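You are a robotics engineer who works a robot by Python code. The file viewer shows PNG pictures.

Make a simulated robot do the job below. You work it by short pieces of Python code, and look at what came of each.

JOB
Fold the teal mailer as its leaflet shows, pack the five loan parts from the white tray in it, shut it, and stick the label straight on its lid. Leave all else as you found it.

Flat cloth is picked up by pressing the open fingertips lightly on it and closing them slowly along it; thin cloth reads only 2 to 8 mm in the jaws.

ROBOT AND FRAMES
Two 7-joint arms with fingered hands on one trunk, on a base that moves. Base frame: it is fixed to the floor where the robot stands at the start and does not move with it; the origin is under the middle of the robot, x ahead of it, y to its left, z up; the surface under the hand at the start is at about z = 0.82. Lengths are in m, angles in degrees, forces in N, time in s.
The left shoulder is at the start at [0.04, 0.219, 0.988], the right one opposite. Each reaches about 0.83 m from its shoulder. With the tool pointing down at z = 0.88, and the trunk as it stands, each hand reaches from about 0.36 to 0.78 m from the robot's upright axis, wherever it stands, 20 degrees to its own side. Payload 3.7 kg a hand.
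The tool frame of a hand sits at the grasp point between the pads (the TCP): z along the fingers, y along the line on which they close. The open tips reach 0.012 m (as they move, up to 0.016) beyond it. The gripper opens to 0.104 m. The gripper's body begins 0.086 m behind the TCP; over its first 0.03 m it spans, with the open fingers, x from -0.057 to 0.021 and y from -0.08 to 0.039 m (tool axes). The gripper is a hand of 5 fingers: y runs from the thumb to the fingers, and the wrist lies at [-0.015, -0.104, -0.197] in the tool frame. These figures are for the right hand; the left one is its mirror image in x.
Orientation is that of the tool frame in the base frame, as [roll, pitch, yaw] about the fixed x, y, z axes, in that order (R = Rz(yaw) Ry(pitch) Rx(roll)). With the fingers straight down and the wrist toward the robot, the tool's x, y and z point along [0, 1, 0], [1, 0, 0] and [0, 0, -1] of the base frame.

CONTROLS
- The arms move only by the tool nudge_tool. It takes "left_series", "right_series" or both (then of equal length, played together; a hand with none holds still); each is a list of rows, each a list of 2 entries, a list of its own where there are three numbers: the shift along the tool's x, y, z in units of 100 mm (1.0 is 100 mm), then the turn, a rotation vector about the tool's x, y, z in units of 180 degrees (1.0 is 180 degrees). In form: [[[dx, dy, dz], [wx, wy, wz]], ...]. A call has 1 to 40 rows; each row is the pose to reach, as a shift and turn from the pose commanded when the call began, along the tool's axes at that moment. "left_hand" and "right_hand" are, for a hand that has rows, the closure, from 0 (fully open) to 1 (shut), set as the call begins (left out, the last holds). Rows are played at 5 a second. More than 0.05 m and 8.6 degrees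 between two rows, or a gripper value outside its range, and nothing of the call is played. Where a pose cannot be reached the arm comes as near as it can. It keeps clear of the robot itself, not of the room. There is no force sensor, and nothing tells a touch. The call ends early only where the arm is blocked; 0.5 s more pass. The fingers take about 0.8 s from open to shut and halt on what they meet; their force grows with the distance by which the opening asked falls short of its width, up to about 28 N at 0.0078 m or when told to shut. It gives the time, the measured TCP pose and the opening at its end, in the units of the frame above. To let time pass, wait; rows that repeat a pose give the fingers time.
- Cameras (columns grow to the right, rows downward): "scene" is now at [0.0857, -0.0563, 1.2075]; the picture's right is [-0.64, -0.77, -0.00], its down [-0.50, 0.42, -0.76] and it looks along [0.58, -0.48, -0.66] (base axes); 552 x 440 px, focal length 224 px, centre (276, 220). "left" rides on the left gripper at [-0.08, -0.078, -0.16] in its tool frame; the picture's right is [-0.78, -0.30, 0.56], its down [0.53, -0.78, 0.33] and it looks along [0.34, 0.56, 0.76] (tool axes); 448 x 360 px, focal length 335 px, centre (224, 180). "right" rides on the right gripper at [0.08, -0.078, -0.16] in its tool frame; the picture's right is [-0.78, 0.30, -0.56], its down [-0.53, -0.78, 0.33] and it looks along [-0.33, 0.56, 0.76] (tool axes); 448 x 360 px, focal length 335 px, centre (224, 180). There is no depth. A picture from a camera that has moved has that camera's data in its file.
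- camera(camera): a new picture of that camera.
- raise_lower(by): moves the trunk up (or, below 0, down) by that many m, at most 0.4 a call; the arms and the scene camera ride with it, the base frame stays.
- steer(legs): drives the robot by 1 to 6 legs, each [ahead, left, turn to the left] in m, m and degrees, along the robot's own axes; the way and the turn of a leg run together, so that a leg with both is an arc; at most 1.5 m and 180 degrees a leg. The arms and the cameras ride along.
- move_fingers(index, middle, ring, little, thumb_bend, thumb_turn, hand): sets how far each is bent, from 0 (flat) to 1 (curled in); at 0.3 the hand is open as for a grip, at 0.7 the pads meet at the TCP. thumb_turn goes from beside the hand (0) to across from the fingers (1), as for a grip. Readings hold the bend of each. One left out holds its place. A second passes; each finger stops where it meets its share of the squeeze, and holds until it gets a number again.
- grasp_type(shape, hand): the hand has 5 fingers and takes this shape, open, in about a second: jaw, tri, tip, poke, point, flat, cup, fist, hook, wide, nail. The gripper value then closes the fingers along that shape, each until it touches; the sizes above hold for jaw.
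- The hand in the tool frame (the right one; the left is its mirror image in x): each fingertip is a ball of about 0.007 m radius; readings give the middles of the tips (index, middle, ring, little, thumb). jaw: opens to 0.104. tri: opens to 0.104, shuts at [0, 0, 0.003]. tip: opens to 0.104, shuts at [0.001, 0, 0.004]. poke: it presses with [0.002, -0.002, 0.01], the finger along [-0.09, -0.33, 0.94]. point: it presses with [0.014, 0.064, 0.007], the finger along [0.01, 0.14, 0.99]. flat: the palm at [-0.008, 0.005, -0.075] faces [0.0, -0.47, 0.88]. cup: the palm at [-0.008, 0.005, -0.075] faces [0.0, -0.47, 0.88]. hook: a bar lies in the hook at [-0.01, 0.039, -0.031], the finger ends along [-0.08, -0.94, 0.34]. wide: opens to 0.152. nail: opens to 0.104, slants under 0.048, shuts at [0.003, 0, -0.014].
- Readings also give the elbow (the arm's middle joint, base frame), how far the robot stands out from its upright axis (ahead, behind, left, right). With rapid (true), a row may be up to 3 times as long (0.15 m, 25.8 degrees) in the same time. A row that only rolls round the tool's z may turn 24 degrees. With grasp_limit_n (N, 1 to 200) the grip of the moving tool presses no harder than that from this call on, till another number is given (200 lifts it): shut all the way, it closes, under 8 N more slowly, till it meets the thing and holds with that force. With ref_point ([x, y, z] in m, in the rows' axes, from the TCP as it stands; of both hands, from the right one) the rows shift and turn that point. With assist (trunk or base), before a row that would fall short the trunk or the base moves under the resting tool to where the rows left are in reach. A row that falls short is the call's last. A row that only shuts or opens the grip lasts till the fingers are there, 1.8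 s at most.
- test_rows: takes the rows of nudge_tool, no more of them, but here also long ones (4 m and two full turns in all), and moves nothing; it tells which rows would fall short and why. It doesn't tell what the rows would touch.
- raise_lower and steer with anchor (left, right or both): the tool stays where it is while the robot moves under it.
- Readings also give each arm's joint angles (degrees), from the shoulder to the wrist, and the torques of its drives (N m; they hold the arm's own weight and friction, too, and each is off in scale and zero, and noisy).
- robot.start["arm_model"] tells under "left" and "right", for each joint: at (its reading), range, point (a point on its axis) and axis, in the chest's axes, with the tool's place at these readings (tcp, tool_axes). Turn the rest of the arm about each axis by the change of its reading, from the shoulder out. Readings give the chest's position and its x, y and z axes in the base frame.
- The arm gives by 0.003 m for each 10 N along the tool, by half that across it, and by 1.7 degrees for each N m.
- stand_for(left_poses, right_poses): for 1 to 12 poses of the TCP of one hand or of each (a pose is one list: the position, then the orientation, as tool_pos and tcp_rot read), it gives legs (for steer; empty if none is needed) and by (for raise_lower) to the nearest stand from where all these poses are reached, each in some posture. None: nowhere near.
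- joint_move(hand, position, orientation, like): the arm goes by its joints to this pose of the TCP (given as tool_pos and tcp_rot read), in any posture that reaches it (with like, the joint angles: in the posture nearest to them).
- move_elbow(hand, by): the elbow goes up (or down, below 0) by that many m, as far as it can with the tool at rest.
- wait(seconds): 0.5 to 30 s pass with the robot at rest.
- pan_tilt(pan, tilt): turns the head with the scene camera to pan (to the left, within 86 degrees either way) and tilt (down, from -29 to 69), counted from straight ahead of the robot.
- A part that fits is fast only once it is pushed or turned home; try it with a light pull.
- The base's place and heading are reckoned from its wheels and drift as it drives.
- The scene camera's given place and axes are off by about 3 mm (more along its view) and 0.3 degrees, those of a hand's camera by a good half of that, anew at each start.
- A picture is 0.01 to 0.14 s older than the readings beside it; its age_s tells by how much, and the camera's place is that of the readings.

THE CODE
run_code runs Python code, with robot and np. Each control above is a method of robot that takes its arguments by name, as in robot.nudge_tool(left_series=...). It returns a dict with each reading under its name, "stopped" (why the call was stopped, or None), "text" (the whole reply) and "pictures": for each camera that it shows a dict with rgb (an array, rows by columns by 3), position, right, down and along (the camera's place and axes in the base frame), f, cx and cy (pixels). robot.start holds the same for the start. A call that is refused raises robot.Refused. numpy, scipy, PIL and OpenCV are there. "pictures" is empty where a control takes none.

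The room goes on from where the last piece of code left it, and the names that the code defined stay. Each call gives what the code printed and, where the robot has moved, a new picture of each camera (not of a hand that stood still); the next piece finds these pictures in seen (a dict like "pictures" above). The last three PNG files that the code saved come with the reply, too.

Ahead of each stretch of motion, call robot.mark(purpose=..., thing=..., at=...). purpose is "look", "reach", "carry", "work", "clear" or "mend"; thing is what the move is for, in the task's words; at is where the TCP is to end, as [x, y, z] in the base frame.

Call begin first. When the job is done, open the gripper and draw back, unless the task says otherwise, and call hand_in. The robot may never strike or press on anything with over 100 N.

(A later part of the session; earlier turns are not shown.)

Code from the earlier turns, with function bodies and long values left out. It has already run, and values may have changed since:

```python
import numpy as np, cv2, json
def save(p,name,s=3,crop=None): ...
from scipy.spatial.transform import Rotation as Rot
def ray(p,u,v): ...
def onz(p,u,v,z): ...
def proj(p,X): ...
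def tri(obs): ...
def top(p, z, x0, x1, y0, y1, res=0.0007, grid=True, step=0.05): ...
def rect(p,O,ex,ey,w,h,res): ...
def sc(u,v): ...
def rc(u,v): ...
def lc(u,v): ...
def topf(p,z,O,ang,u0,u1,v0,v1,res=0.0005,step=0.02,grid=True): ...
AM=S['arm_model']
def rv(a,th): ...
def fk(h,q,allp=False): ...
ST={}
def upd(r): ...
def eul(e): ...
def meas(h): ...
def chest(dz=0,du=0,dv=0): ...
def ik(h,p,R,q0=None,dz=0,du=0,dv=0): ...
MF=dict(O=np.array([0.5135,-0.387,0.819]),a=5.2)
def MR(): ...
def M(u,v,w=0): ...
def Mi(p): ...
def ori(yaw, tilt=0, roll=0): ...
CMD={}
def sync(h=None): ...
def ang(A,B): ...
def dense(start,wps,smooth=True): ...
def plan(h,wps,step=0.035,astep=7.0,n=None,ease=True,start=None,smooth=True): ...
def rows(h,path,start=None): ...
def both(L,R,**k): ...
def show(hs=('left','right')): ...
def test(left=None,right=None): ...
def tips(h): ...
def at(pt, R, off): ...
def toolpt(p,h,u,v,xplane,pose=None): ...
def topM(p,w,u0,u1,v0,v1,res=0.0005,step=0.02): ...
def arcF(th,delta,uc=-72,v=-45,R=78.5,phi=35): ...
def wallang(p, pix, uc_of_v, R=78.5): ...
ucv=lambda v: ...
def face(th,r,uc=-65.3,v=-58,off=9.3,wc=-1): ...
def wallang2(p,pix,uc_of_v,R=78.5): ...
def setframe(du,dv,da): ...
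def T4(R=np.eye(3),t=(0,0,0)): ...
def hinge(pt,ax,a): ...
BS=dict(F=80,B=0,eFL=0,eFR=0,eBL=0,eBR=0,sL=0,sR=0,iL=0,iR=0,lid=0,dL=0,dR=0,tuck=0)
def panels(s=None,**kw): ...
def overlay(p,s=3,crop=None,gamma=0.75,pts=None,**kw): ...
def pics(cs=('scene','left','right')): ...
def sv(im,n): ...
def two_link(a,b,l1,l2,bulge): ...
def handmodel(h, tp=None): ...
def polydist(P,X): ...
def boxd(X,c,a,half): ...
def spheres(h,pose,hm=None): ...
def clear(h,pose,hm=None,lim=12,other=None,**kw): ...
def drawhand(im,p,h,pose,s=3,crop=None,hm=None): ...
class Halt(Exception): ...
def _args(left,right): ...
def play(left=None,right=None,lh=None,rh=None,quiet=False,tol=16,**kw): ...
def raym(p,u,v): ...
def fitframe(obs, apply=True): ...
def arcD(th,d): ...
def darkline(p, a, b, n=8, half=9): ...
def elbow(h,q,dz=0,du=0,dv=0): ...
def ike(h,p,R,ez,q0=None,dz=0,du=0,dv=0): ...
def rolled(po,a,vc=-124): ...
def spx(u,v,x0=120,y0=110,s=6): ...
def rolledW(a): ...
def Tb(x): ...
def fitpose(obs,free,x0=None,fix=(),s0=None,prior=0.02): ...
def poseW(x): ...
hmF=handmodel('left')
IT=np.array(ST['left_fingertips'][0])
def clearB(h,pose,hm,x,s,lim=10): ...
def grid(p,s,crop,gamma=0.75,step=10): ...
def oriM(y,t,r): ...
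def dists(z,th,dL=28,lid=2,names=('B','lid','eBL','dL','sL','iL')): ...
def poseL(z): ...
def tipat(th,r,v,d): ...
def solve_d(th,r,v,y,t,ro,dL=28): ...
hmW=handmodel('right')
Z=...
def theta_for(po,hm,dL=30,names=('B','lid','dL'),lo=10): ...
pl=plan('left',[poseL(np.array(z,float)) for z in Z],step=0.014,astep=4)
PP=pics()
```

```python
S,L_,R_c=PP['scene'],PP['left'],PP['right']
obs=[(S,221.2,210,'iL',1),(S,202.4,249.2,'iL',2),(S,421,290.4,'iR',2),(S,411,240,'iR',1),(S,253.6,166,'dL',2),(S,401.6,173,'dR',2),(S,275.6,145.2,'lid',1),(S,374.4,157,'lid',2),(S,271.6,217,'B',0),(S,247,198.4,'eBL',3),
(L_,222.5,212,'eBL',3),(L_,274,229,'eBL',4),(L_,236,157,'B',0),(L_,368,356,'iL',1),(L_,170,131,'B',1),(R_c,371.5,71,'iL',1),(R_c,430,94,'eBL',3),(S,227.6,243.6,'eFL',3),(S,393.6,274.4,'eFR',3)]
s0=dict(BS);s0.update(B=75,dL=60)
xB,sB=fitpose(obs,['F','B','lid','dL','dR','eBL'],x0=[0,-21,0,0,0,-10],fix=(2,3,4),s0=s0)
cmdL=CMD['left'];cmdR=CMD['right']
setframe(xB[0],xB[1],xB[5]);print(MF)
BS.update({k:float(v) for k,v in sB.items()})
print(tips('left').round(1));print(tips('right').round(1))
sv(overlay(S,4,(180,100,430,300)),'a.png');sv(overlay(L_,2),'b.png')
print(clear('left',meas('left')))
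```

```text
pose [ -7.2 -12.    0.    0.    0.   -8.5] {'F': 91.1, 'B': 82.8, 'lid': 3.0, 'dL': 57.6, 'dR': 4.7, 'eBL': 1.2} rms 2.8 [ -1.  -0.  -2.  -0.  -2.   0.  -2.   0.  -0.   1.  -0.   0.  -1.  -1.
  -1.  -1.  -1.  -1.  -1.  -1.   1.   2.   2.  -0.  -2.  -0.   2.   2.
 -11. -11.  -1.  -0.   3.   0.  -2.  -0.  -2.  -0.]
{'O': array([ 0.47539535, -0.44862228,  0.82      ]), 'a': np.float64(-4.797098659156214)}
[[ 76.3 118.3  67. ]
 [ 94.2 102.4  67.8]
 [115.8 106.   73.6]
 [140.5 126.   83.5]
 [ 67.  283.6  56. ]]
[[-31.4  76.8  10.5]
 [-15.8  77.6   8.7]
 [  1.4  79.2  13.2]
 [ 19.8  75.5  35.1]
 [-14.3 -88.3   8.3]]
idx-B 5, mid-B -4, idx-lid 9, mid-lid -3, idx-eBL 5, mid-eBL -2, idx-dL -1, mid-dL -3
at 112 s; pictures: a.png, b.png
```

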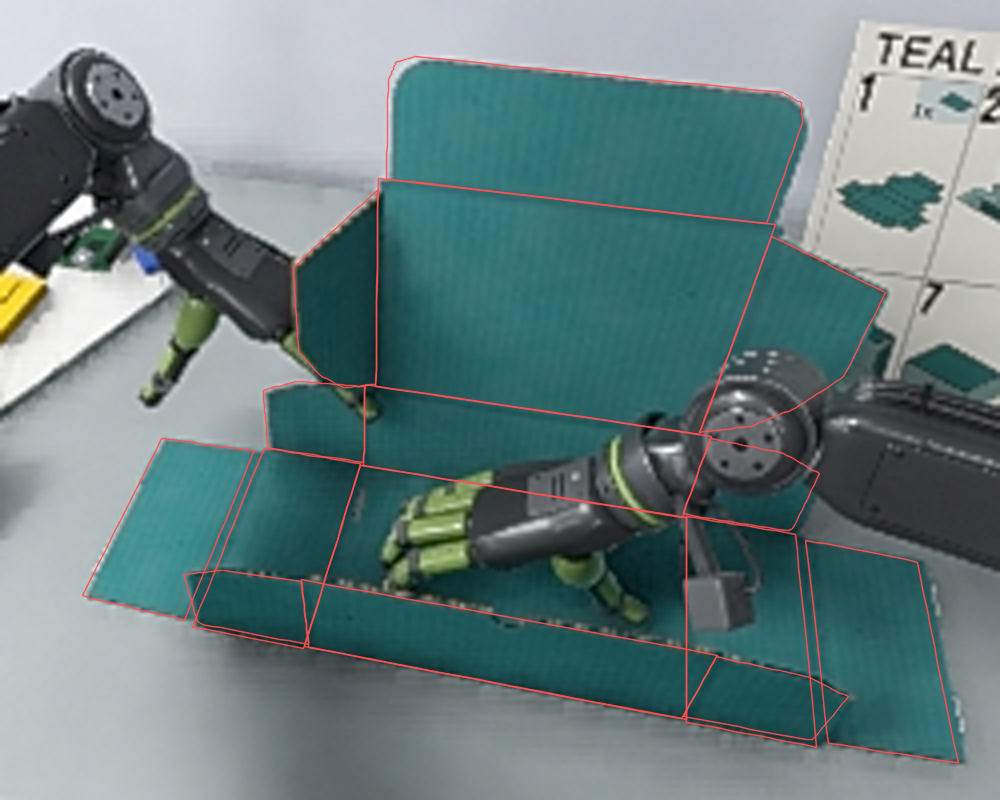

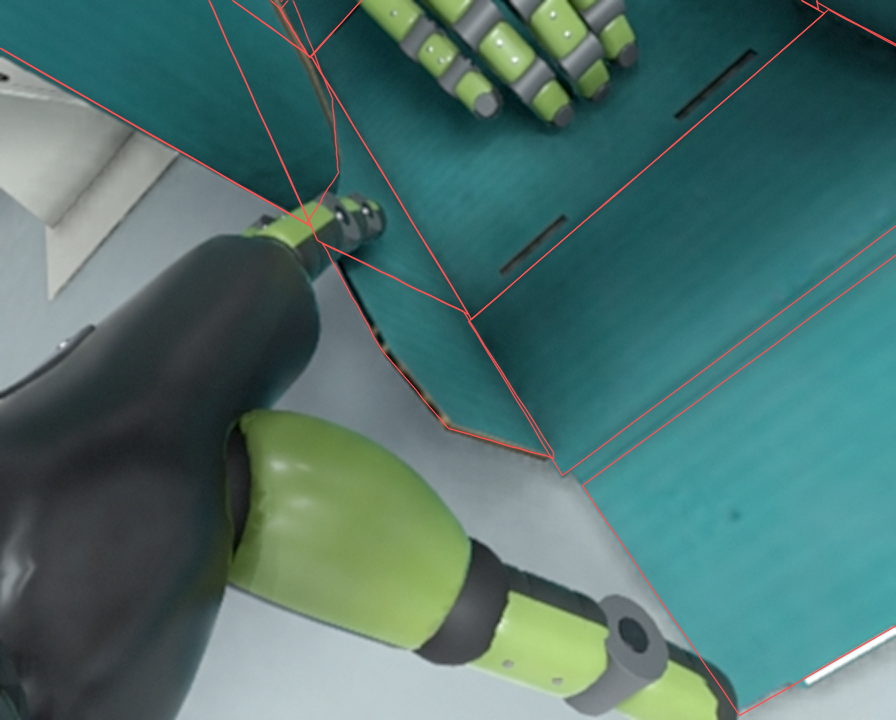

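```python
def zof(h,po,off):
    R=MR().T@po[1];y=R[:,1];yaw=np.degrees(np.arctan2(y[1],y[0]));tilt=np.degrees(np.arcsin(y[2]))
    R0=MR().T@ori(yaw,tilt,0);ro=np.degrees(Rot.from_matrix(R0.T@R).as_rotvec()[1])
    return np.r_[Mi(po[0]+po[1]@np.array(off)),yaw,tilt,ro]
print(zof('left',CMD['left'],IT).round(1),zof('right',CMD['right'],[0,0,0]).round(1))
rb=np.array([*ST['robot x, y, heading'][:2],0.82]);print('robot in M',Mi(rb).round(0),ST['robot x, y, heading'][2]-MF['a'])
def turned(po,a,d=(0,0)):
    # pose as it would be relative to the present stand if the robot turned by a and shifted by d (own axes, m)
    hd=ST['robot x, y, heading'][2];c=np.array([*ST['robot x, y, heading'][:2],0]);Rr=rv([0,0,1],-a);sh=rv([0,0,1],hd)@np.array([d[0],d[1],0])
    return (c+Rr@(po[0]-sh-c),Rr@po[1])
def rd(z,th):
    t=np.radians(th);a,b=z[0]-81.5,z[2]-1.4;return round(a*np.cos(t)+b*np.sin(t)),round(a*np.sin(t)-b*np.cos(t))
for a in(0,-10):
  q=None
  for z in[(150,140,70,-85,0,0),(160,125,48,-80,0,0),(160,95,48,-80,0,0),(160,95,48,-90,0,0),(147,90,62,-90,0,0),(147,90,62,-100,0,0),(120,88,74,-100,0,0),(89,85,72,-105,0,0),(26,85,42,-100,0,0)]:
    po=turned(poseL(np.array(z,float)),a);q,e1,e2=ik('left',*po,q);print(a,z,rd(z,45),'%.1f'%e1,q.round(0))
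print(AM['left']['range'])
```

```text
[ 69.6 110.4  71.  -97.5   0.    0. ] [-22.7  -4.6 -12.   93.7   0.    0. ]
robot in M [-460.   -9.    0.] 9.997098659156215
0 (150, 140, 70, -85, 0, 0) (97, 0) 9.8 [ 82.   5. -69.   8. 106. -84. -96.]
0 (160, 125, 48, -80, 0, 0) (88, 23) 6.6 [ 80.   4. -70.   8. 107. -80. -93.]
0 (160, 95, 48, -80, 0, 0) (88, 23) 4.6 [ 80.   1. -71.   8. 107. -79. -90.]
0 (160, 95, 48, -90, 0, 0) (88, 23) 19.9 [ 80.   0. -69.   8. 105. -80. -98.]
0 (147, 90, 62, -90, 0, 0) (89, 3) 12.9 [ 81.   0. -69.   8. 105. -83. -97.]
0 (147, 90, 62, -100, 0, 0) (89, 3) 27.6 [  81.   -1.  -66.    8.  101.  -84. -105.]
0 (120, 88, 74, -100, 0, 0) (79, -24) 15.0 [  82.   -1.  -69.    8.  103.  -89. -104.]
0 (89, 85, 72, -105, 0, 0) (55, -45) 8.4 [  82.   -1.  -73.    8.  107.  -93. -107.]
0 (26, 85, 42, -100, 0, 0) (-11, -68) 0.0 [ 72.  22. -73.  56. 107. -82. -82.]
-10 (150, 140, 70, -85, 0, 0) (97, 0) 0.0 [ 75.  27. -63.  33. 103. -85. -84.]
-10 (160, 125, 48, -80, 0, 0) (88, 23) 0.0 [ 72.  28. -63.  38. 102. -78. -77.]
-10 (160, 95, 48, -80, 0, 0) (88, 23) 0.0 [ 71.  27. -63.  42. 101. -76. -73.]
-10 (160, 95, 48, -90, 0, 0) (88, 23) 3.1 [ 79.  11. -63.   8. 101. -86. -98.]
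-10 (147, 90, 62, -90, 0, 0) (89, 3) 0.0 [ 76.  19. -63.  27. 101. -85. -87.]
-10 (147, 90, 62, -100, 0, 0) (89, 3) 10.8 [  81.   10.  -66.    8.  102.  -89. -105.]
-10 (120, 88, 74, -100, 0, 0) (79, -24) 0.0 [ 79.  16. -65.  21. 103. -92. -97.]
-10 (89, 85, 72, -105, 0, 0) (55, -45) 0.0 [ 75.  22. -65.  36. 104. -92. -93.]
-10 (26, 85, 42, -100, 0, 0) (-11, -68) 0.0 [ 64.  39. -64.  71. 104. -81. -75.]
[[-66.0, 170.0], [-23.0, 147.0], [-147.0, 147.0], [2.0, 144.0], [-164.0, 164.0], [-115.0, 115.0], [-172.0, 172.0]]
at 112 s; pictures: none, as the robot has not moved
```

```python
Z=[(82,120,77,-96,0,0),(98,132,85,-92,0,0),(116,143,87,-87,0,0),(132,148,82,-82,0,0)]
pl=plan('left',[poseL(np.array(z,float)) for z in Z],step=0.014,astep=4)
for po in pl:
    q,e1,e2=ik('left',*po);print(zof('left',po,IT).round(0),round(e1,1),q.round(0))
robot.mark(purpose='mend',thing='back wall of the teal mailer (free the finger from the notch)',at=pl[-1][0].round(3).tolist())
play(left=pl)
PP=pics()
print(tips('left').round(1),ST['left_bend'])
sv(grid(PP['scene'],5,(190,105,430,300),gamma=0.6),'a.png');sv(grid(PP['left'],2,(0,0,448,360),gamma=0.55,step=20),'b.png')
```

```text
[ 78. 117.  75. -97.   0.   0.] 0.0 [ 76.  14. -65.  33. 102. -90. -90.]
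[ 88. 124.  80. -95.   0.   0.] 0.0 [ 78.  13. -65.  29. 102. -91. -91.]
[ 99. 132.  85. -92.   0.   0.] 0.0 [ 79.  13. -65.  27. 102. -90. -91.]
[112. 141.  87. -88.   0.   0.] 0.0 [ 79.  12. -65.  24. 102. -89. -90.]
[123. 146.  86. -85.   0.   0.] 0.0 [ 80.  12. -65.  22. 102. -87. -88.]
[132. 148.  82. -82.   0.   0.] 0.0 [ 79.  13. -65.  23. 102. -86. -86.]
left M [132.7 247.3  56.5] err [ 2.1  2.6 -0.4] aerr 0.2 gap 0.1561 q [79.7, 11.4, -63.4, 19.0, 100.7, -86.5, -88.5] tq [16.24, 1.01, 4.18, 4.5, 0.94, 0.11, -0.08]
[[135.3 151.5  80.6]
 [158.  144.7  75.5]
 [178.3 154.6  81.7]
 [197.1 180.2  91.7]
 [ 85.5 313.7  65.1]] [0.0, 0.01, 0.0, 0.0, 0.22, 0.77]
at 114 s; pictures: scene, left, a.png, b.png
```

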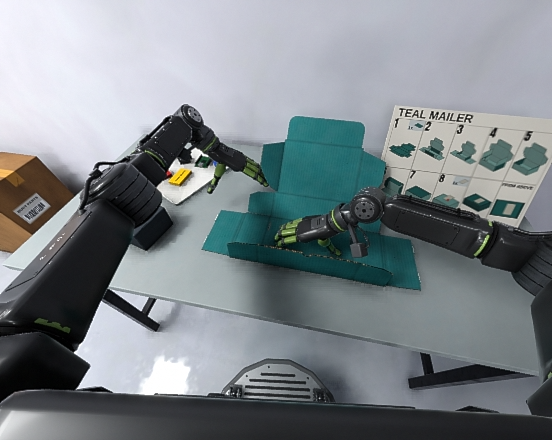

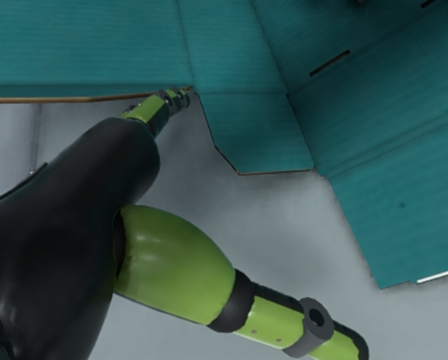

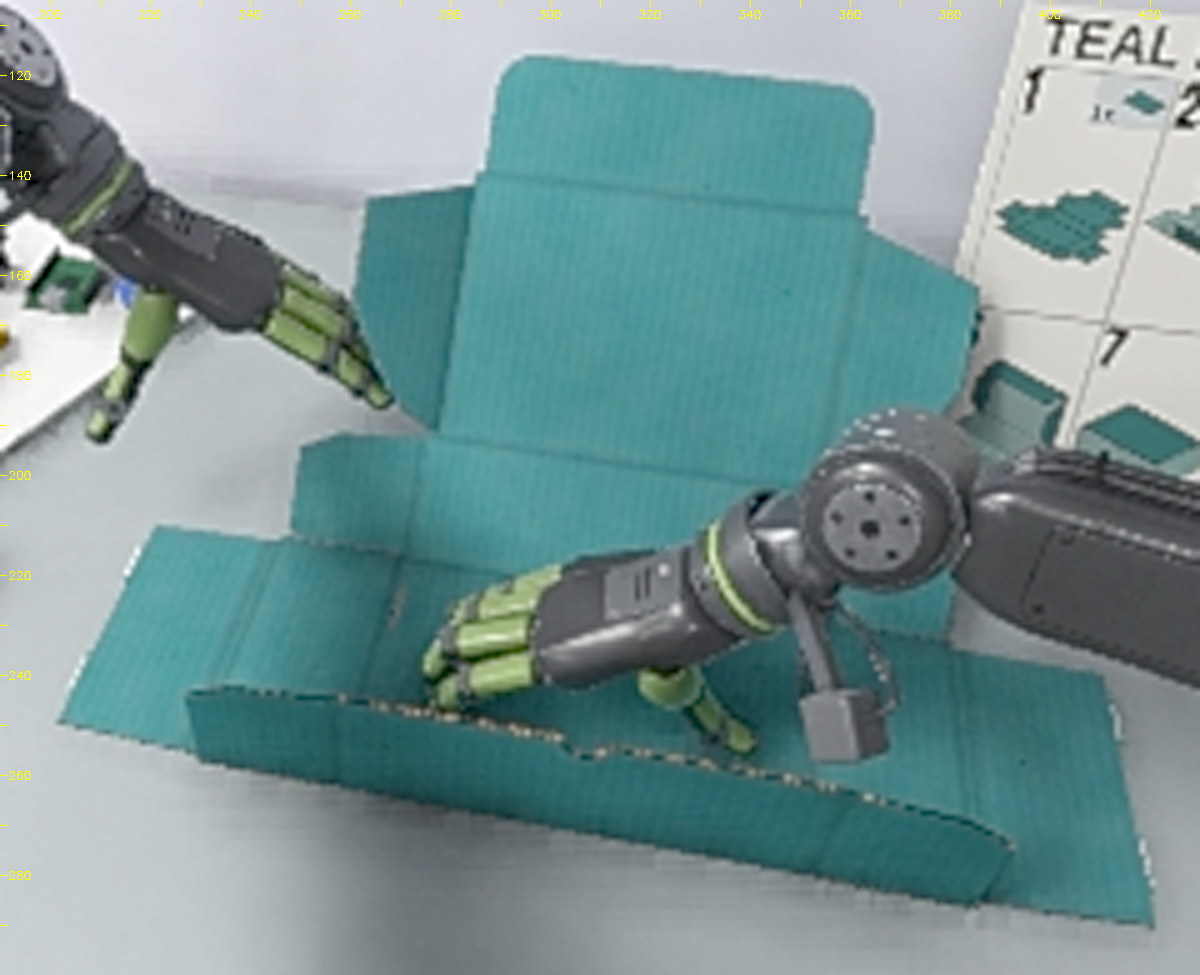

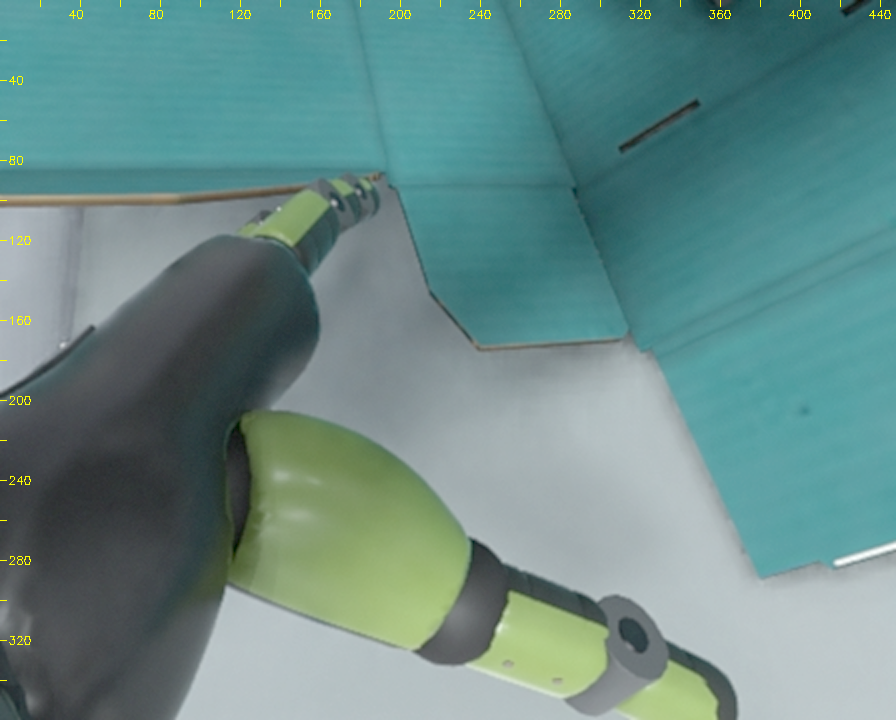

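```python
b4=[meas('left'),meas('right')]
robot.mark(purpose='mend',thing='back wall of the teal mailer (stand square to it, for reach)',at=b4[0][0].round(3).tolist())
r=upd(robot.steer(legs=[[0.018,0.0,-10]],anchor='both'))
print(r['text'][:200],r['stopped'],ST['robot x, y, heading'])
show();print(tips('right').round(1),ST['left_elbow'],ST['right_elbow'])
PP=pics()
sv(overlay(PP['scene'],4,(150,100,400,300),B=46,lid=0,dL=28),'a.png');sv(overlay(PP['left'],2,B=46,lid=0,dL=28),'b.png')
```

```text
clock: 116.5
left_tool_pos: [0.6252, -0.2118, 0.8775]
left_tcp_rot: [179.8, 0.0, 3.1]
left_finger_gap: 0.1565
left_shape: fingers
left_bend: [0.0, 0.01, 0.0, 0.0, 0.22, 0.77]
left_fingertips: [[-0.011 None [0.0345, -0.4202, -4.6]
left M [129.5 248.5  57.5] err [-1.2  3.9  0.6] aerr 0.2 gap 0.1565 q [70.2, 40.2, -62.7, 58.0, 104.6, -80.3, -70.7] tq [13.59, 3.22, 6.84, 3.06, 0.82, 0.2, -0.21]
right M [-20.5  -0.3  -5.3] err [2.1 4.3 6.7] aerr 1.1 gap 0.1522 q [69.0, 30.2, -85.9, 96.9, 91.3, -52.5, -34.8] tq [9.3, 1.24, 2.39, -0.59, -0.69, -0.42, -0.02]
[[-32.3  81.1  10. ]
 [-15.5  81.9   9.3]
 [  0.5  83.9  12.8]
 [ 18.8  80.4  34.7]
 [-15.1 -84.6   9.1]] [0.3477, -0.0328, 1.0634] [0.3097, -0.8054, 1.0412]
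at 117 s; pictures: scene, a.png, b.png
```

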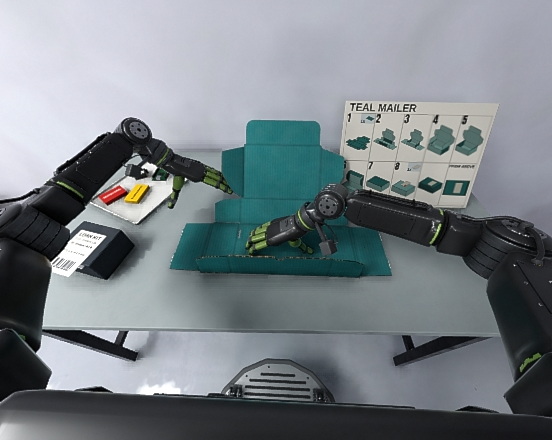

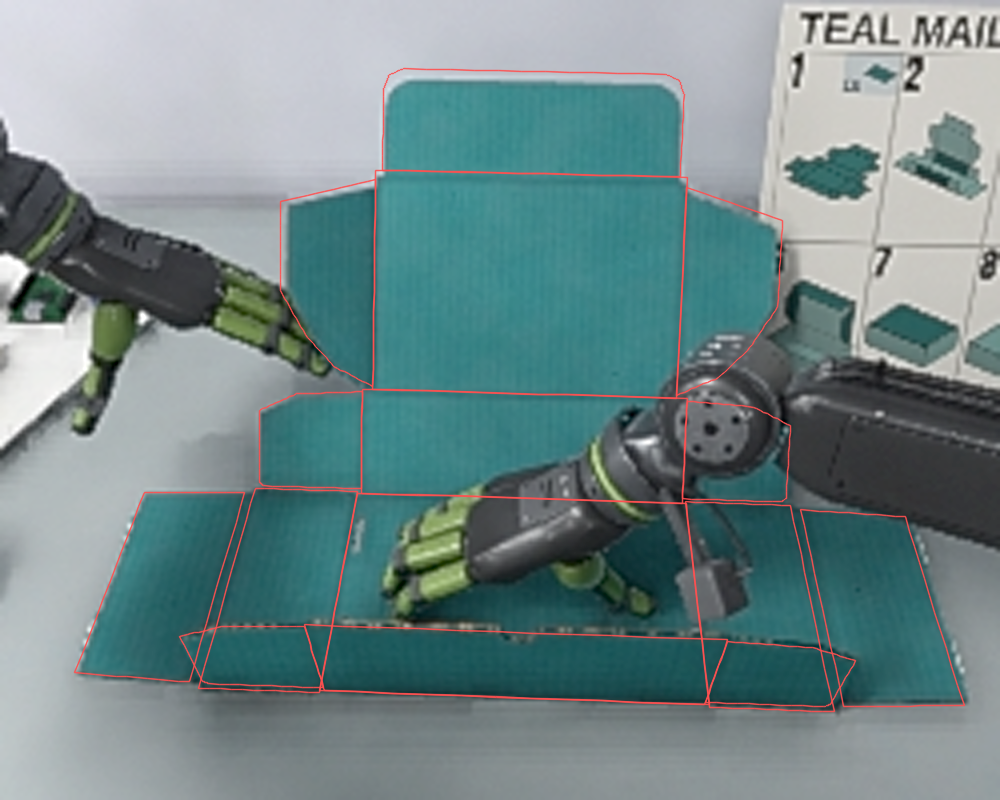

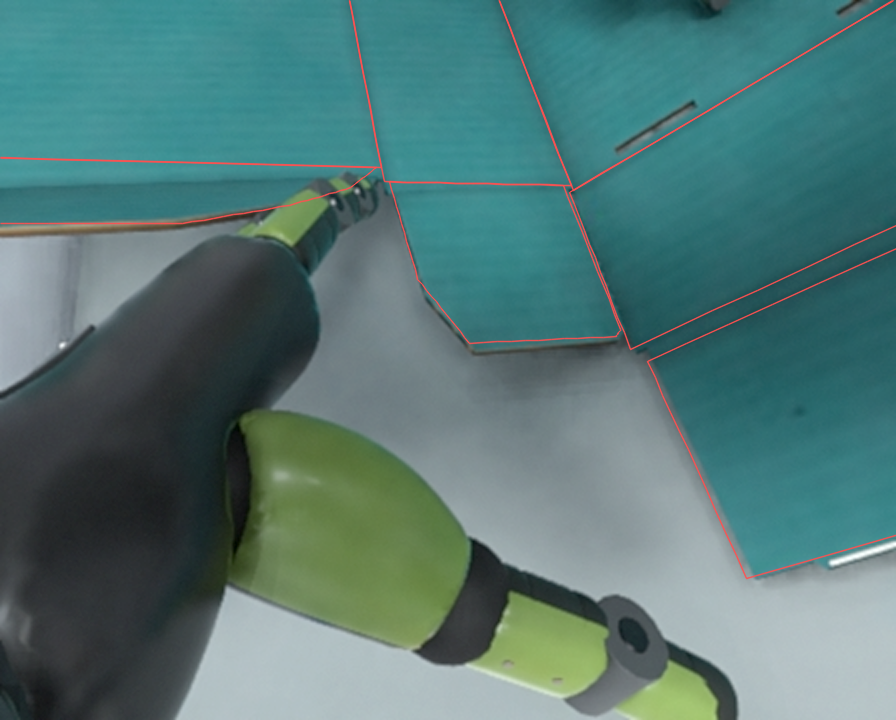

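```python
import re,ast
def cmdpose(h):
    t=robot.test_rows(**{h+'_series':[[[0,0,0],[0,0,0]]]})['text']
    l=[x for x in t.split('\n') if 'fingertips at the last pose' in x][0]
    B=np.array(ast.literal_eval(l[l.index('[['):]));A=np.array(ST[h+'_fingertips'])
    Rr,_=Rot.align_vectors(B-B.mean(0),A-A.mean(0));Rm=Rr.as_matrix()
    return B.mean(0)-Rm@A.mean(0),Rm
for h in('left','right'):
    c=cmdpose(h);print(h,zof(h,c,[0,0,0]).round(1),zof(h,CMD[h],[0,0,0]).round(1),zof(h,meas(h),[0,0,0]).round(1))
BS.update(B=46.5,lid=-1,dL=31,dR=2,eBL=0,F=88)
print(tips('left').round(1))
```

```text
left [130.  247.4  57.1 -81.9   0.3  -0.6] [130.6 244.7  56.9 -82.    0.    0. ] [ 1.295e+02  2.485e+02  5.750e+01 -8.210e+01  2.000e-01 -0.000e+00]
right [-20.1  -0.2  -5.8  94.1   1.4  -0.4] [-22.7  -4.6 -12.   93.7   0.    0. ] [-20.5  -0.3  -5.3  94.    0.9  -0.6]
[[131.4 153.   82.6]
 [154.9 146.   76.7]
 [175.2 155.9  82.9]
 [193.9 181.6  93. ]
 [ 82.1 314.9  65.9]]
at 117 s; pictures: scene
```

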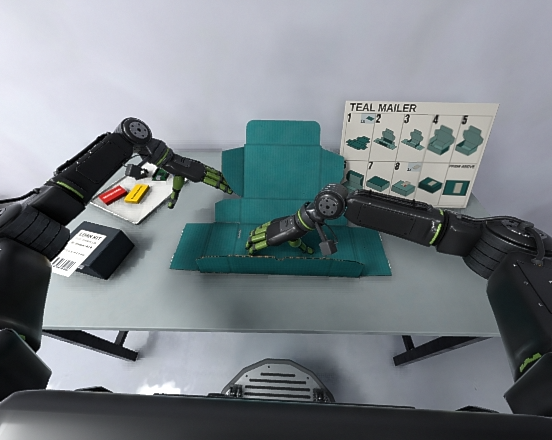

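```python
sync()
Z=[(150,150,72,-82,0,0),(163,140,50,-82,0,0),(163,118,43,-84,0,0),(160,96,44,-86,0,0),(148,90,56,-90,0,0),(129,88,69,-96,0,0),(107,86,74,-102,0,0),(89,85,72,-105,0,0),(77,85,69,-106,0,0)]
pl=plan('left',[poseL(np.array(z,float)) for z in Z],step=0.016,astep=4)
q=None
for po in pl:
    th=max(46.5,theta_for(po,hmF,names=('B','lid')) or 0);z=zof('left',po,IT);q,e1,e2=ik('left',*po,q)
    print(z.round(0),th,rd(z,th),q[3].round(0),clear('left',po,hmF,lim=7,B=th))
test(left=pl)
```

```text
[142. 152.  78. -82.   0.  -0.] 46.5 (97, -9) 53.0 idx-dL 0
[150. 150.  71. -82.   0.   0.] 46.5 (98, 2) 49.0 idx-dL 5
[158. 146.  61. -82.   0.   0.] 46.5 (96, 15) 44.0 
[163. 140.  50. -82.   0.   0.] 46.5 (91, 25) 41.0 
[163. 128.  45. -83.   0.   0.] 46.5 (88, 30) 39.0 
[163. 113.  43. -84.   0.   0.] 46.5 (86, 30) 38.0 
[161.  98.  44. -86.   0.   0.] 46.5 (85, 28) 38.0 idx-lid 1, idx-dL -0, palm-dL 2
[152.  91.  52. -89.   0.   0.] 53.0 (83, 26) 39.0 idx-lid -3, idx-dL -3, palm-dL 3
[140.  89.  62. -92.   0.   0.] 61.0 (82, 22) 39.0 idx-lid -1, idx-dL -1
[129.  88.  69. -96.   0.   0.] 67.0 (81, 18) 40.0 idx-lid -1, idx-dL -1
[118.  87.  73. -99.   0.   0.] 72.0 (79, 12) 40.0 idx-B 5, idx-lid -2, idx-dL -2
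[ 105.   86.   74. -102.    0.    0.] 78.0 (76, 8) 42.0 idx-B 0, idx-lid -2, idx-dL -1
[  89.   85.   72. -105.    0.    0.] 90.0 (71, 8) 47.0 idx-B -0, idx-lid 1, idx-dL 7
[  77.   85.   69. -106.    0.    0.] 100.0 (67, 7) 51.0 idx-B -1, idx-lid 3
every row is in reach
left fingertips at the last pose, as now bent (base frame): [[0.561, -0.372, 0.888], [0.579, -0.388, 0.882], [0.602, -0.389, 0.887], [0.63, -0.375, 0.898], [0.596, -0.205, 0.873]]
at 117 s; pictures: scene
```

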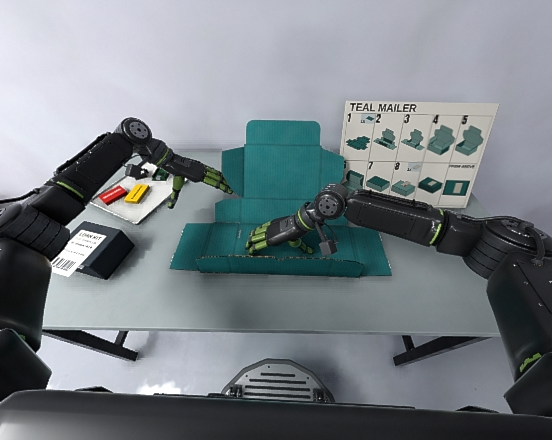

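```python
pR=Mi(CMD['right'][0])
prr=[(M(pR[0]-1,pR[1],w),ori(94,0)) for w in(-10,-14)]
robot.mark(purpose='work',thing='back wall of the teal mailer (fold up)',at=pl[-1][0].round(3).tolist())
play(left=pl,right=prr)
PP=pics()
print(tips('left').round(1),ST['left_bend'])
sv(overlay(PP['scene'],4,(150,80,400,300),B=98,lid=0,dL=33),'a.png');sv(overlay(PP['left'],2,B=98,lid=0,dL=33),'b.png')
```

```text
left M [116.4 173.7  42.8] err [ 1.3 -0.2 -1.1] aerr 0.7 gap 0.1577 q [71.4, 28.5, -64.6, 51.8, 104.3, -89.5, -86.1] tq [13.3, 2.08, 5.54, 4.3, 0.79, -0.73, -0.34]
right M [-20.3   0.8  -5.1] err [1.2 1.1 8.9] aerr 1.1 gap 0.1522 q [68.7, 29.9, -85.9, 96.5, 91.0, -52.3, -34.7] tq [8.75, 0.35, 0.66, -0.61, -0.76, -0.77, -0.13]
[[ 83.5  82.2  68.3]
 [ 99.3  69.4  62. ]
 [121.9  70.5  68.3]
 [149.2  86.8  78.4]
 [ 99.  253.3  51.2]] [0.0, 0.01, 0.0, 0.0, 0.22, 0.77]
at 120 s; pictures: scene, left, a.png, b.png
```

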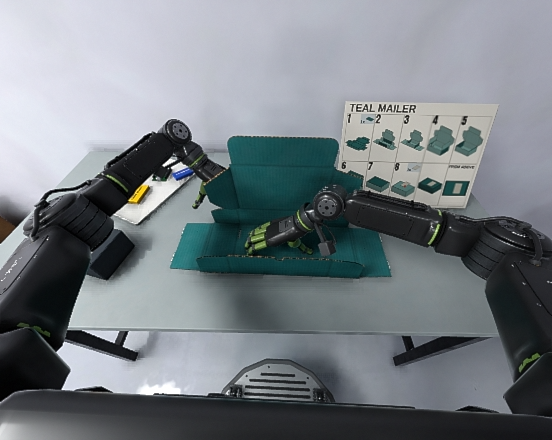

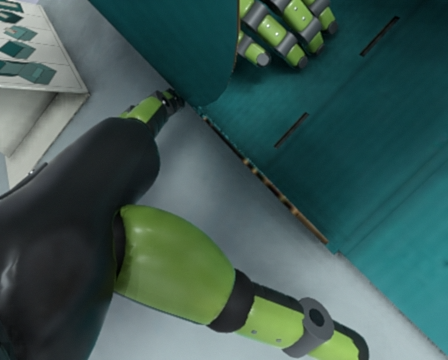

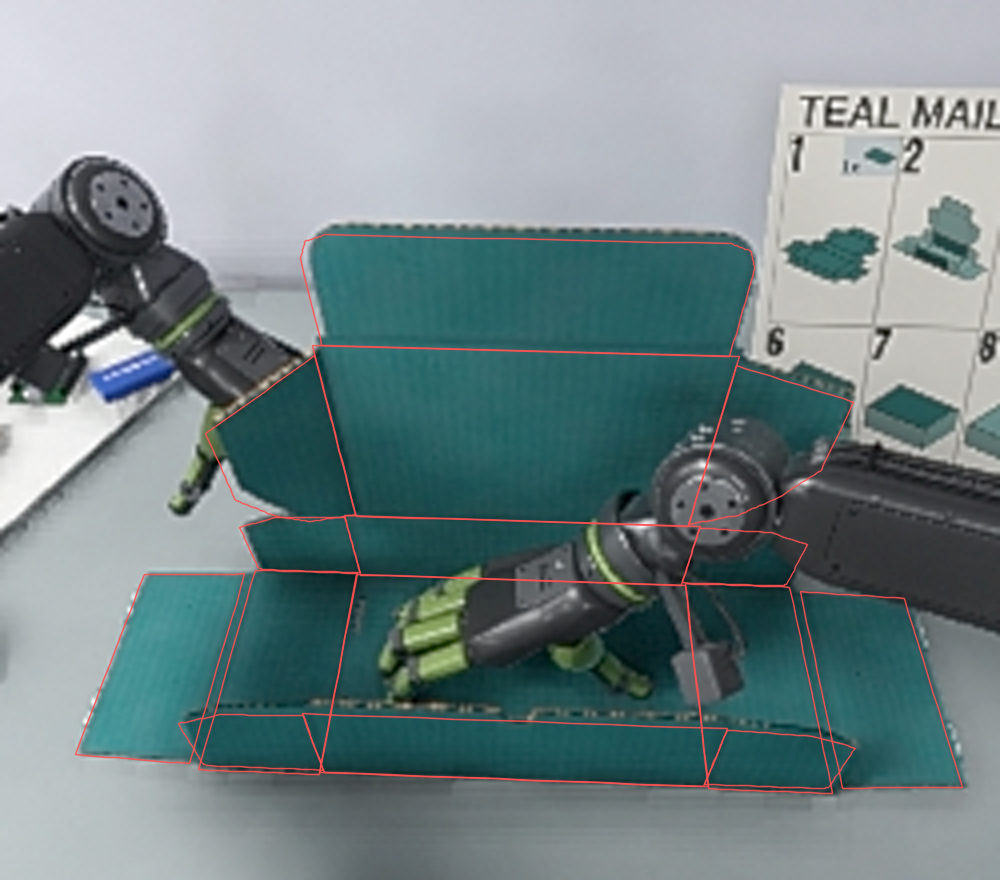

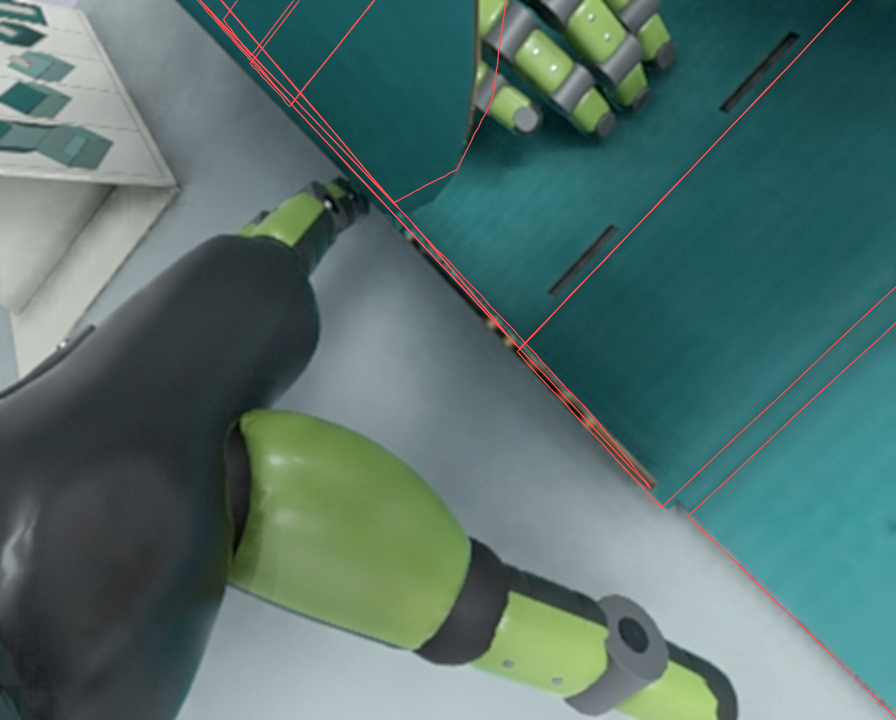

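```python
hmW=handmodel('right')
piv=np.array([0.003,0,-0.013])
def leanR(a,dv=0,dw=0,base=None):
    base=base or CMD['right'];c=base[0]+base[1]@piv
    return at(c+MR()@np.array([0,dv,dw])/1000,base[1]@rv([0,1,0],-a),piv)
q=None
for a in(0,20,25,30,35):
    po=leanR(a,base=meas('right'));q,e1,e2=ik('right',*po,q)
    n,X,r_=spheres('right',po,hmW);Xm=(X-MF['O'])@MR()*1000
    for th in np.arange(95,150,1.):
        P=panels(B=th,lid=3)
        if min((polydist(P[k],Xm)-1.4-r_).min() for k in('B','lid','dR','dL','tuck','eBR'))<=8: break
    print(a,th,q.round(0),elbow('right',q).round(2),clear('right',po,hmW,lim=10,B=th-1,lid=3))
sv(overlay(PP['right'],2,B=97,lid=0,dL=33,F=85,gamma=0.55),'a.png');sv(grid(PP['scene'],7,(185,235,375,290),gamma=0.6),'b.png')
```

```text
0 95.0 [ 69.  30. -86.  96.  91. -52. -35.] [ 0.31 -0.8   1.04] idx-base 1, mid-base 2, ring-base 4, th-base -0, idx-table 4, mid-table 4, ring-table 7, th-table 2
20 112.0 [ 63.  35. -84. 111.  60. -47. -23.] [ 0.29 -0.82  1.02] idx-base 0, mid-base 6, th-base 0, idx-table 3, mid-table 9, th-table 3
25 116.0 [ 61.  35. -83. 114.  52. -46. -20.] [ 0.28 -0.83  1.01] idx-base -0, mid-base 7, th-base 0, palm-F 6, th-F 4, idx-table 3, th-table 3
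30 120.0 [ 58.  36. -83. 116.  43. -46. -18.] [ 0.27 -0.83  1.  ] idx-base -1, mid-base 8, th-base 1, idx-F 9, palm-F -1, th-F -4, wrist-F 8, wrist-lid 10, wrist-tuck 10, idx-table 2, th-table 3
35 124.0 [ 55.  37. -82. 118.  35. -46. -16.] [ 0.27 -0.83  0.99] idx-base -1, mid-base 9, th-base 1, idx-F 4, palm-F -9, th-F -10, wrist-F 1, wrist-lid 9, wrist-tuck 9, idx-table 2, th-table 3
at 120 s; pictures: a.png, b.png
```

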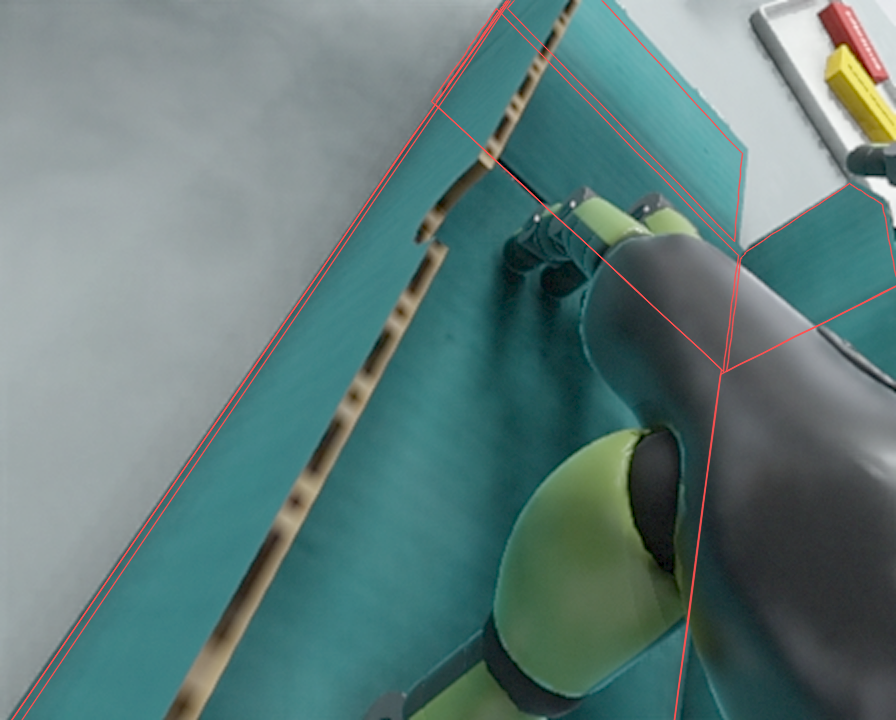

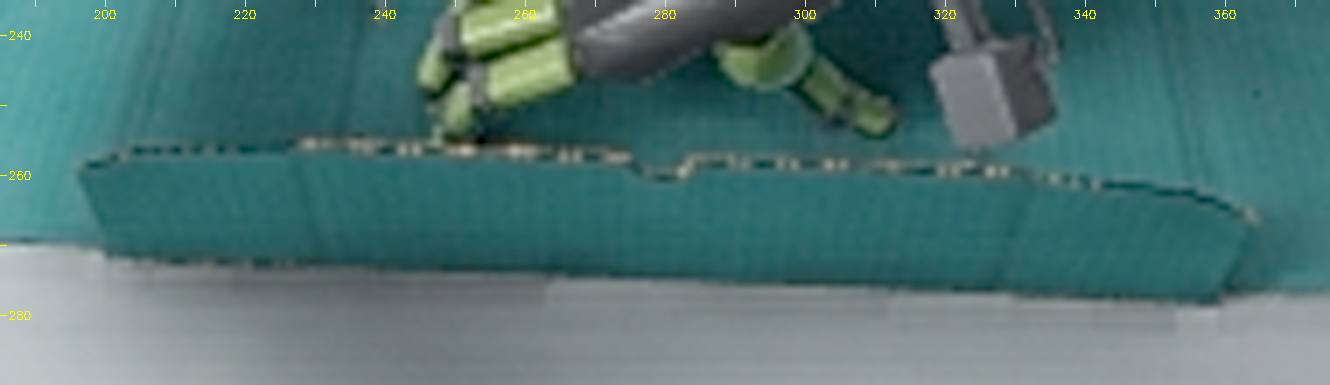

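```python
S,R_c=PP['scene'],PP['right']
def uwline(p,pts):
    # plane through the camera and an image line that runs along v -> line in the (u,w) plane
    out=[]
    for u,v in pts:
        o,d=raym(p,u,v);out.append((o[[0,2]],d[[0,2]]/np.linalg.norm(d[[0,2]])))
    return out
def meet(ls):
    A=np.zeros((2,2));b=np.zeros(2)
    for o,d in ls: Mx=np.eye(2)-np.outer(d,d);A+=Mx;b+=Mx@o
    return np.linalg.solve(A,b)
a=uwline(R_c,[(220,123),(90,358)]);b=uwline(S,[(240,256),(270,257.2),(290,258.2),(325,259.3)])
print(meet(a+b));print(meet([a[0],b[1]]),meet([a[1],b[2]]))
a=uwline(R_c,[(216,51),(3,358)]);b=uwline(S,[(240,273.6),(280,274.8),(325,276.6)]);print(meet(a+b))
print(Mi(tri([(R_c,220,123),(S,283.5,257.6)])[0]),Mi(tri([(R_c,244,79),(S,274.5,257.3)])[0]))
```

```text
[-75.21977751  76.03695229]
[-75.03074229  76.05995568] [-75.07976159  74.8195886 ]
[-82.75830841   3.29644042]
[-77.16149038 -11.41876627  81.36095583] [-78.17788305   9.15704703  83.75800031]
at 120 s; pictures: none, as the robot has not moved
```

```python
BS.update(F=91.5,B=97,lid=0,dL=32)
def Lc(th,r,d,yaw,v=85): return poseL(np.r_[tipat(th,r,v,d),yaw,0,0])
print(rd(zof('left',CMD['left'],IT),96.5))
plA=plan('left',[Lc(105,64,2.5,-106),Lc(114,60,2.5,-106)],n=6)
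prA=[leanR(a) for a in(5,11,17,22,24,24)]
for po in prA: print(clear('right',(po[0]+[0,0,0.009],po[1]),hmW,lim=8,B=114,lid=3))
e1=leanR(24,-8,22);e2=leanR(24,-150,23);e3=leanR(22,-270,26);e4=leanR(15,-305,50)
prB=plan('right',[e1,e2,e3,e4],start=prA[-1],step=0.04)
q=None
for po in prB:
    q,a,b=ik('right',*po,q);print(Mi(po[0]).round(0),q.round(0),elbow('right',q).round(2),clear('right',po,hmW,lim=10,B=114,lid=3))
print([ (th,clear('right',e4,hmW,lim=15,B=th,lid=3)) for th in(120,130,140,150)])
test(left=plA,right=prA+prB)
```

```text
(68, 3)
idx-base -0, mid-base 1, ring-base 5, th-base 1, palm-lid -7, wrist-lid -48, wrist-tuck -28, wrist-dR -42, idx-table 2, mid-table 4, ring-table 8, th-table 4
idx-base -1, mid-base 3, ring-base 8, th-base 2, palm-lid 4, wrist-lid -30, wrist-tuck -26, wrist-dR -29, idx-table 2, mid-table 6, th-table 4
idx-base -1, mid-base 4, th-base 2, wrist-lid -12, wrist-tuck -11, wrist-dR -12, idx-table 2, mid-table 7, th-table 5
idx-base -1, mid-base 5, th-base 2, palm-F 6, th-F 4, wrist-lid 4, wrist-tuck 4, wrist-dR 4, idx-table 1, th-table 5
idx-base -1, mid-base 6, th-base 2, palm-F 3, th-F 1, idx-table 1, th-table 5
idx-base -1, mid-base 6, th-base 2, palm-F 3, th-F 1, idx-table 1, th-table 5
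[-17. -10.  10.] [ 62.  37. -83. 115.  56. -48. -22.] [ 0.28 -0.83  1.02] palm-F 7, th-F 8, wrist-lid 5, wrist-tuck 5, wrist-dR 6
[-17. -32.  11.] [ 63.  41. -83. 116.  59. -47. -25.] [ 0.27 -0.85  1.03] palm-F 7, th-F 8, wrist-dR 7
[-16. -67.  11.] [ 63.  47. -83. 118.  63. -44. -30.] [ 0.25 -0.88  1.04] palm-F 8, th-F 8, wrist-dR 9
[ -16. -108.   11.] [ 63.  54. -83. 119.  70. -41. -38.] [ 0.22 -0.9   1.05] palm-F 8
[ -17. -148.   11.] [ 62.  61. -82. 118.  78. -39. -48.] [ 0.19 -0.92  1.07] palm-F 8, palm-eFR 8
[ -16. -185.   12.] [ 61.  66. -81. 117.  88. -39. -59.] [ 0.17 -0.93  1.08] 
[ -16. -222.   12.] [ 60.  71. -79. 114.  97. -40. -70.] [ 0.15 -0.94  1.09] 
[ -17. -255.   13.] [ 59.  74. -78. 112. 105. -42. -79.] [ 0.13 -0.95  1.09] 
[ -17. -282.   18.] [ 60.  76. -76. 108. 111. -47. -84.] [ 0.12 -0.95  1.1 ] 
[ -18. -305.   37.] [ 63.  76. -75. 104. 115. -56. -85.] [ 0.12 -0.95  1.1 ] 
[(120, ''), (130, ''), (140, ''), (150, '')]
every row is in reach
left fingertips at the last pose, as now bent (base frame): [[0.546, -0.372, 0.877], [0.561, -0.386, 0.871], [0.584, -0.388, 0.876], [0.613, -0.374, 0.887], [0.578, -0.204, 0.861]]
right fingertips at the last pose, as now bent (base frame): [[0.424, -0.669, 0.869], [0.44, -0.667, 0.873], [0.455, -0.669, 0.88], [0.467, -0.674, 0.906], [0.427, -0.835, 0.872]]
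at 120 s; pictures: scene
```

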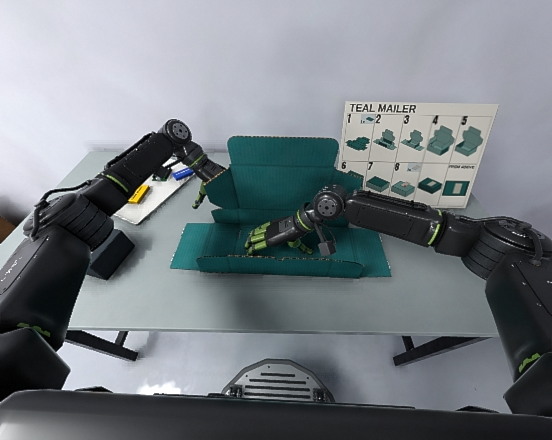

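```python
robot.mark(purpose='work',thing='back wall of the teal mailer (fold past upright so that it stays)',at=plA[-1][0].round(3).tolist())
play(left=plA+[plA[-1]]*len(prB),right=prA+prB)
PP=pics()
print(tips('left').round(1),ST['left_bend'])
sv(overlay(PP['scene'],4,(150,80,400,300),B=113,lid=1),'a.png');sv(overlay(PP['left'],2,B=113,lid=1),'b.png');sv(overlay(PP['right'],2,B=113,lid=1),'c.png')
```

```text
left M [ 99.2 173.3  32.5] err [ 1.7 -0.5  0.4] aerr 0.2 gap 0.1567 q [68.5, 31.8, -64.3, 58.8, 103.9, -87.6, -83.9] tq [14.26, 2.66, 6.65, 3.68, 0.83, 0.09, -0.16]
right M [ -17.4 -305.4   37.8] err [ 0.9 -0.3  0.6] aerr 0.4 gap 0.1522 q [68.7, 76.6, -82.1, 104.2, 116.8, -54.5, -85.5] tq [9.03, 3.11, 6.98, 0.82, 0.47, 0.55, 0.08]
[[ 61.1  84.   57.5]
 [ 81.   69.2  51.1]
 [103.6  70.   57.5]
 [131.   85.9  67.7]
 [ 82.6 253.1  41.3]] [0.0, 0.01, 0.0, 0.0, 0.22, 0.77]
at 124 s; pictures: scene, right, left, a.png, b.png, c.png
```

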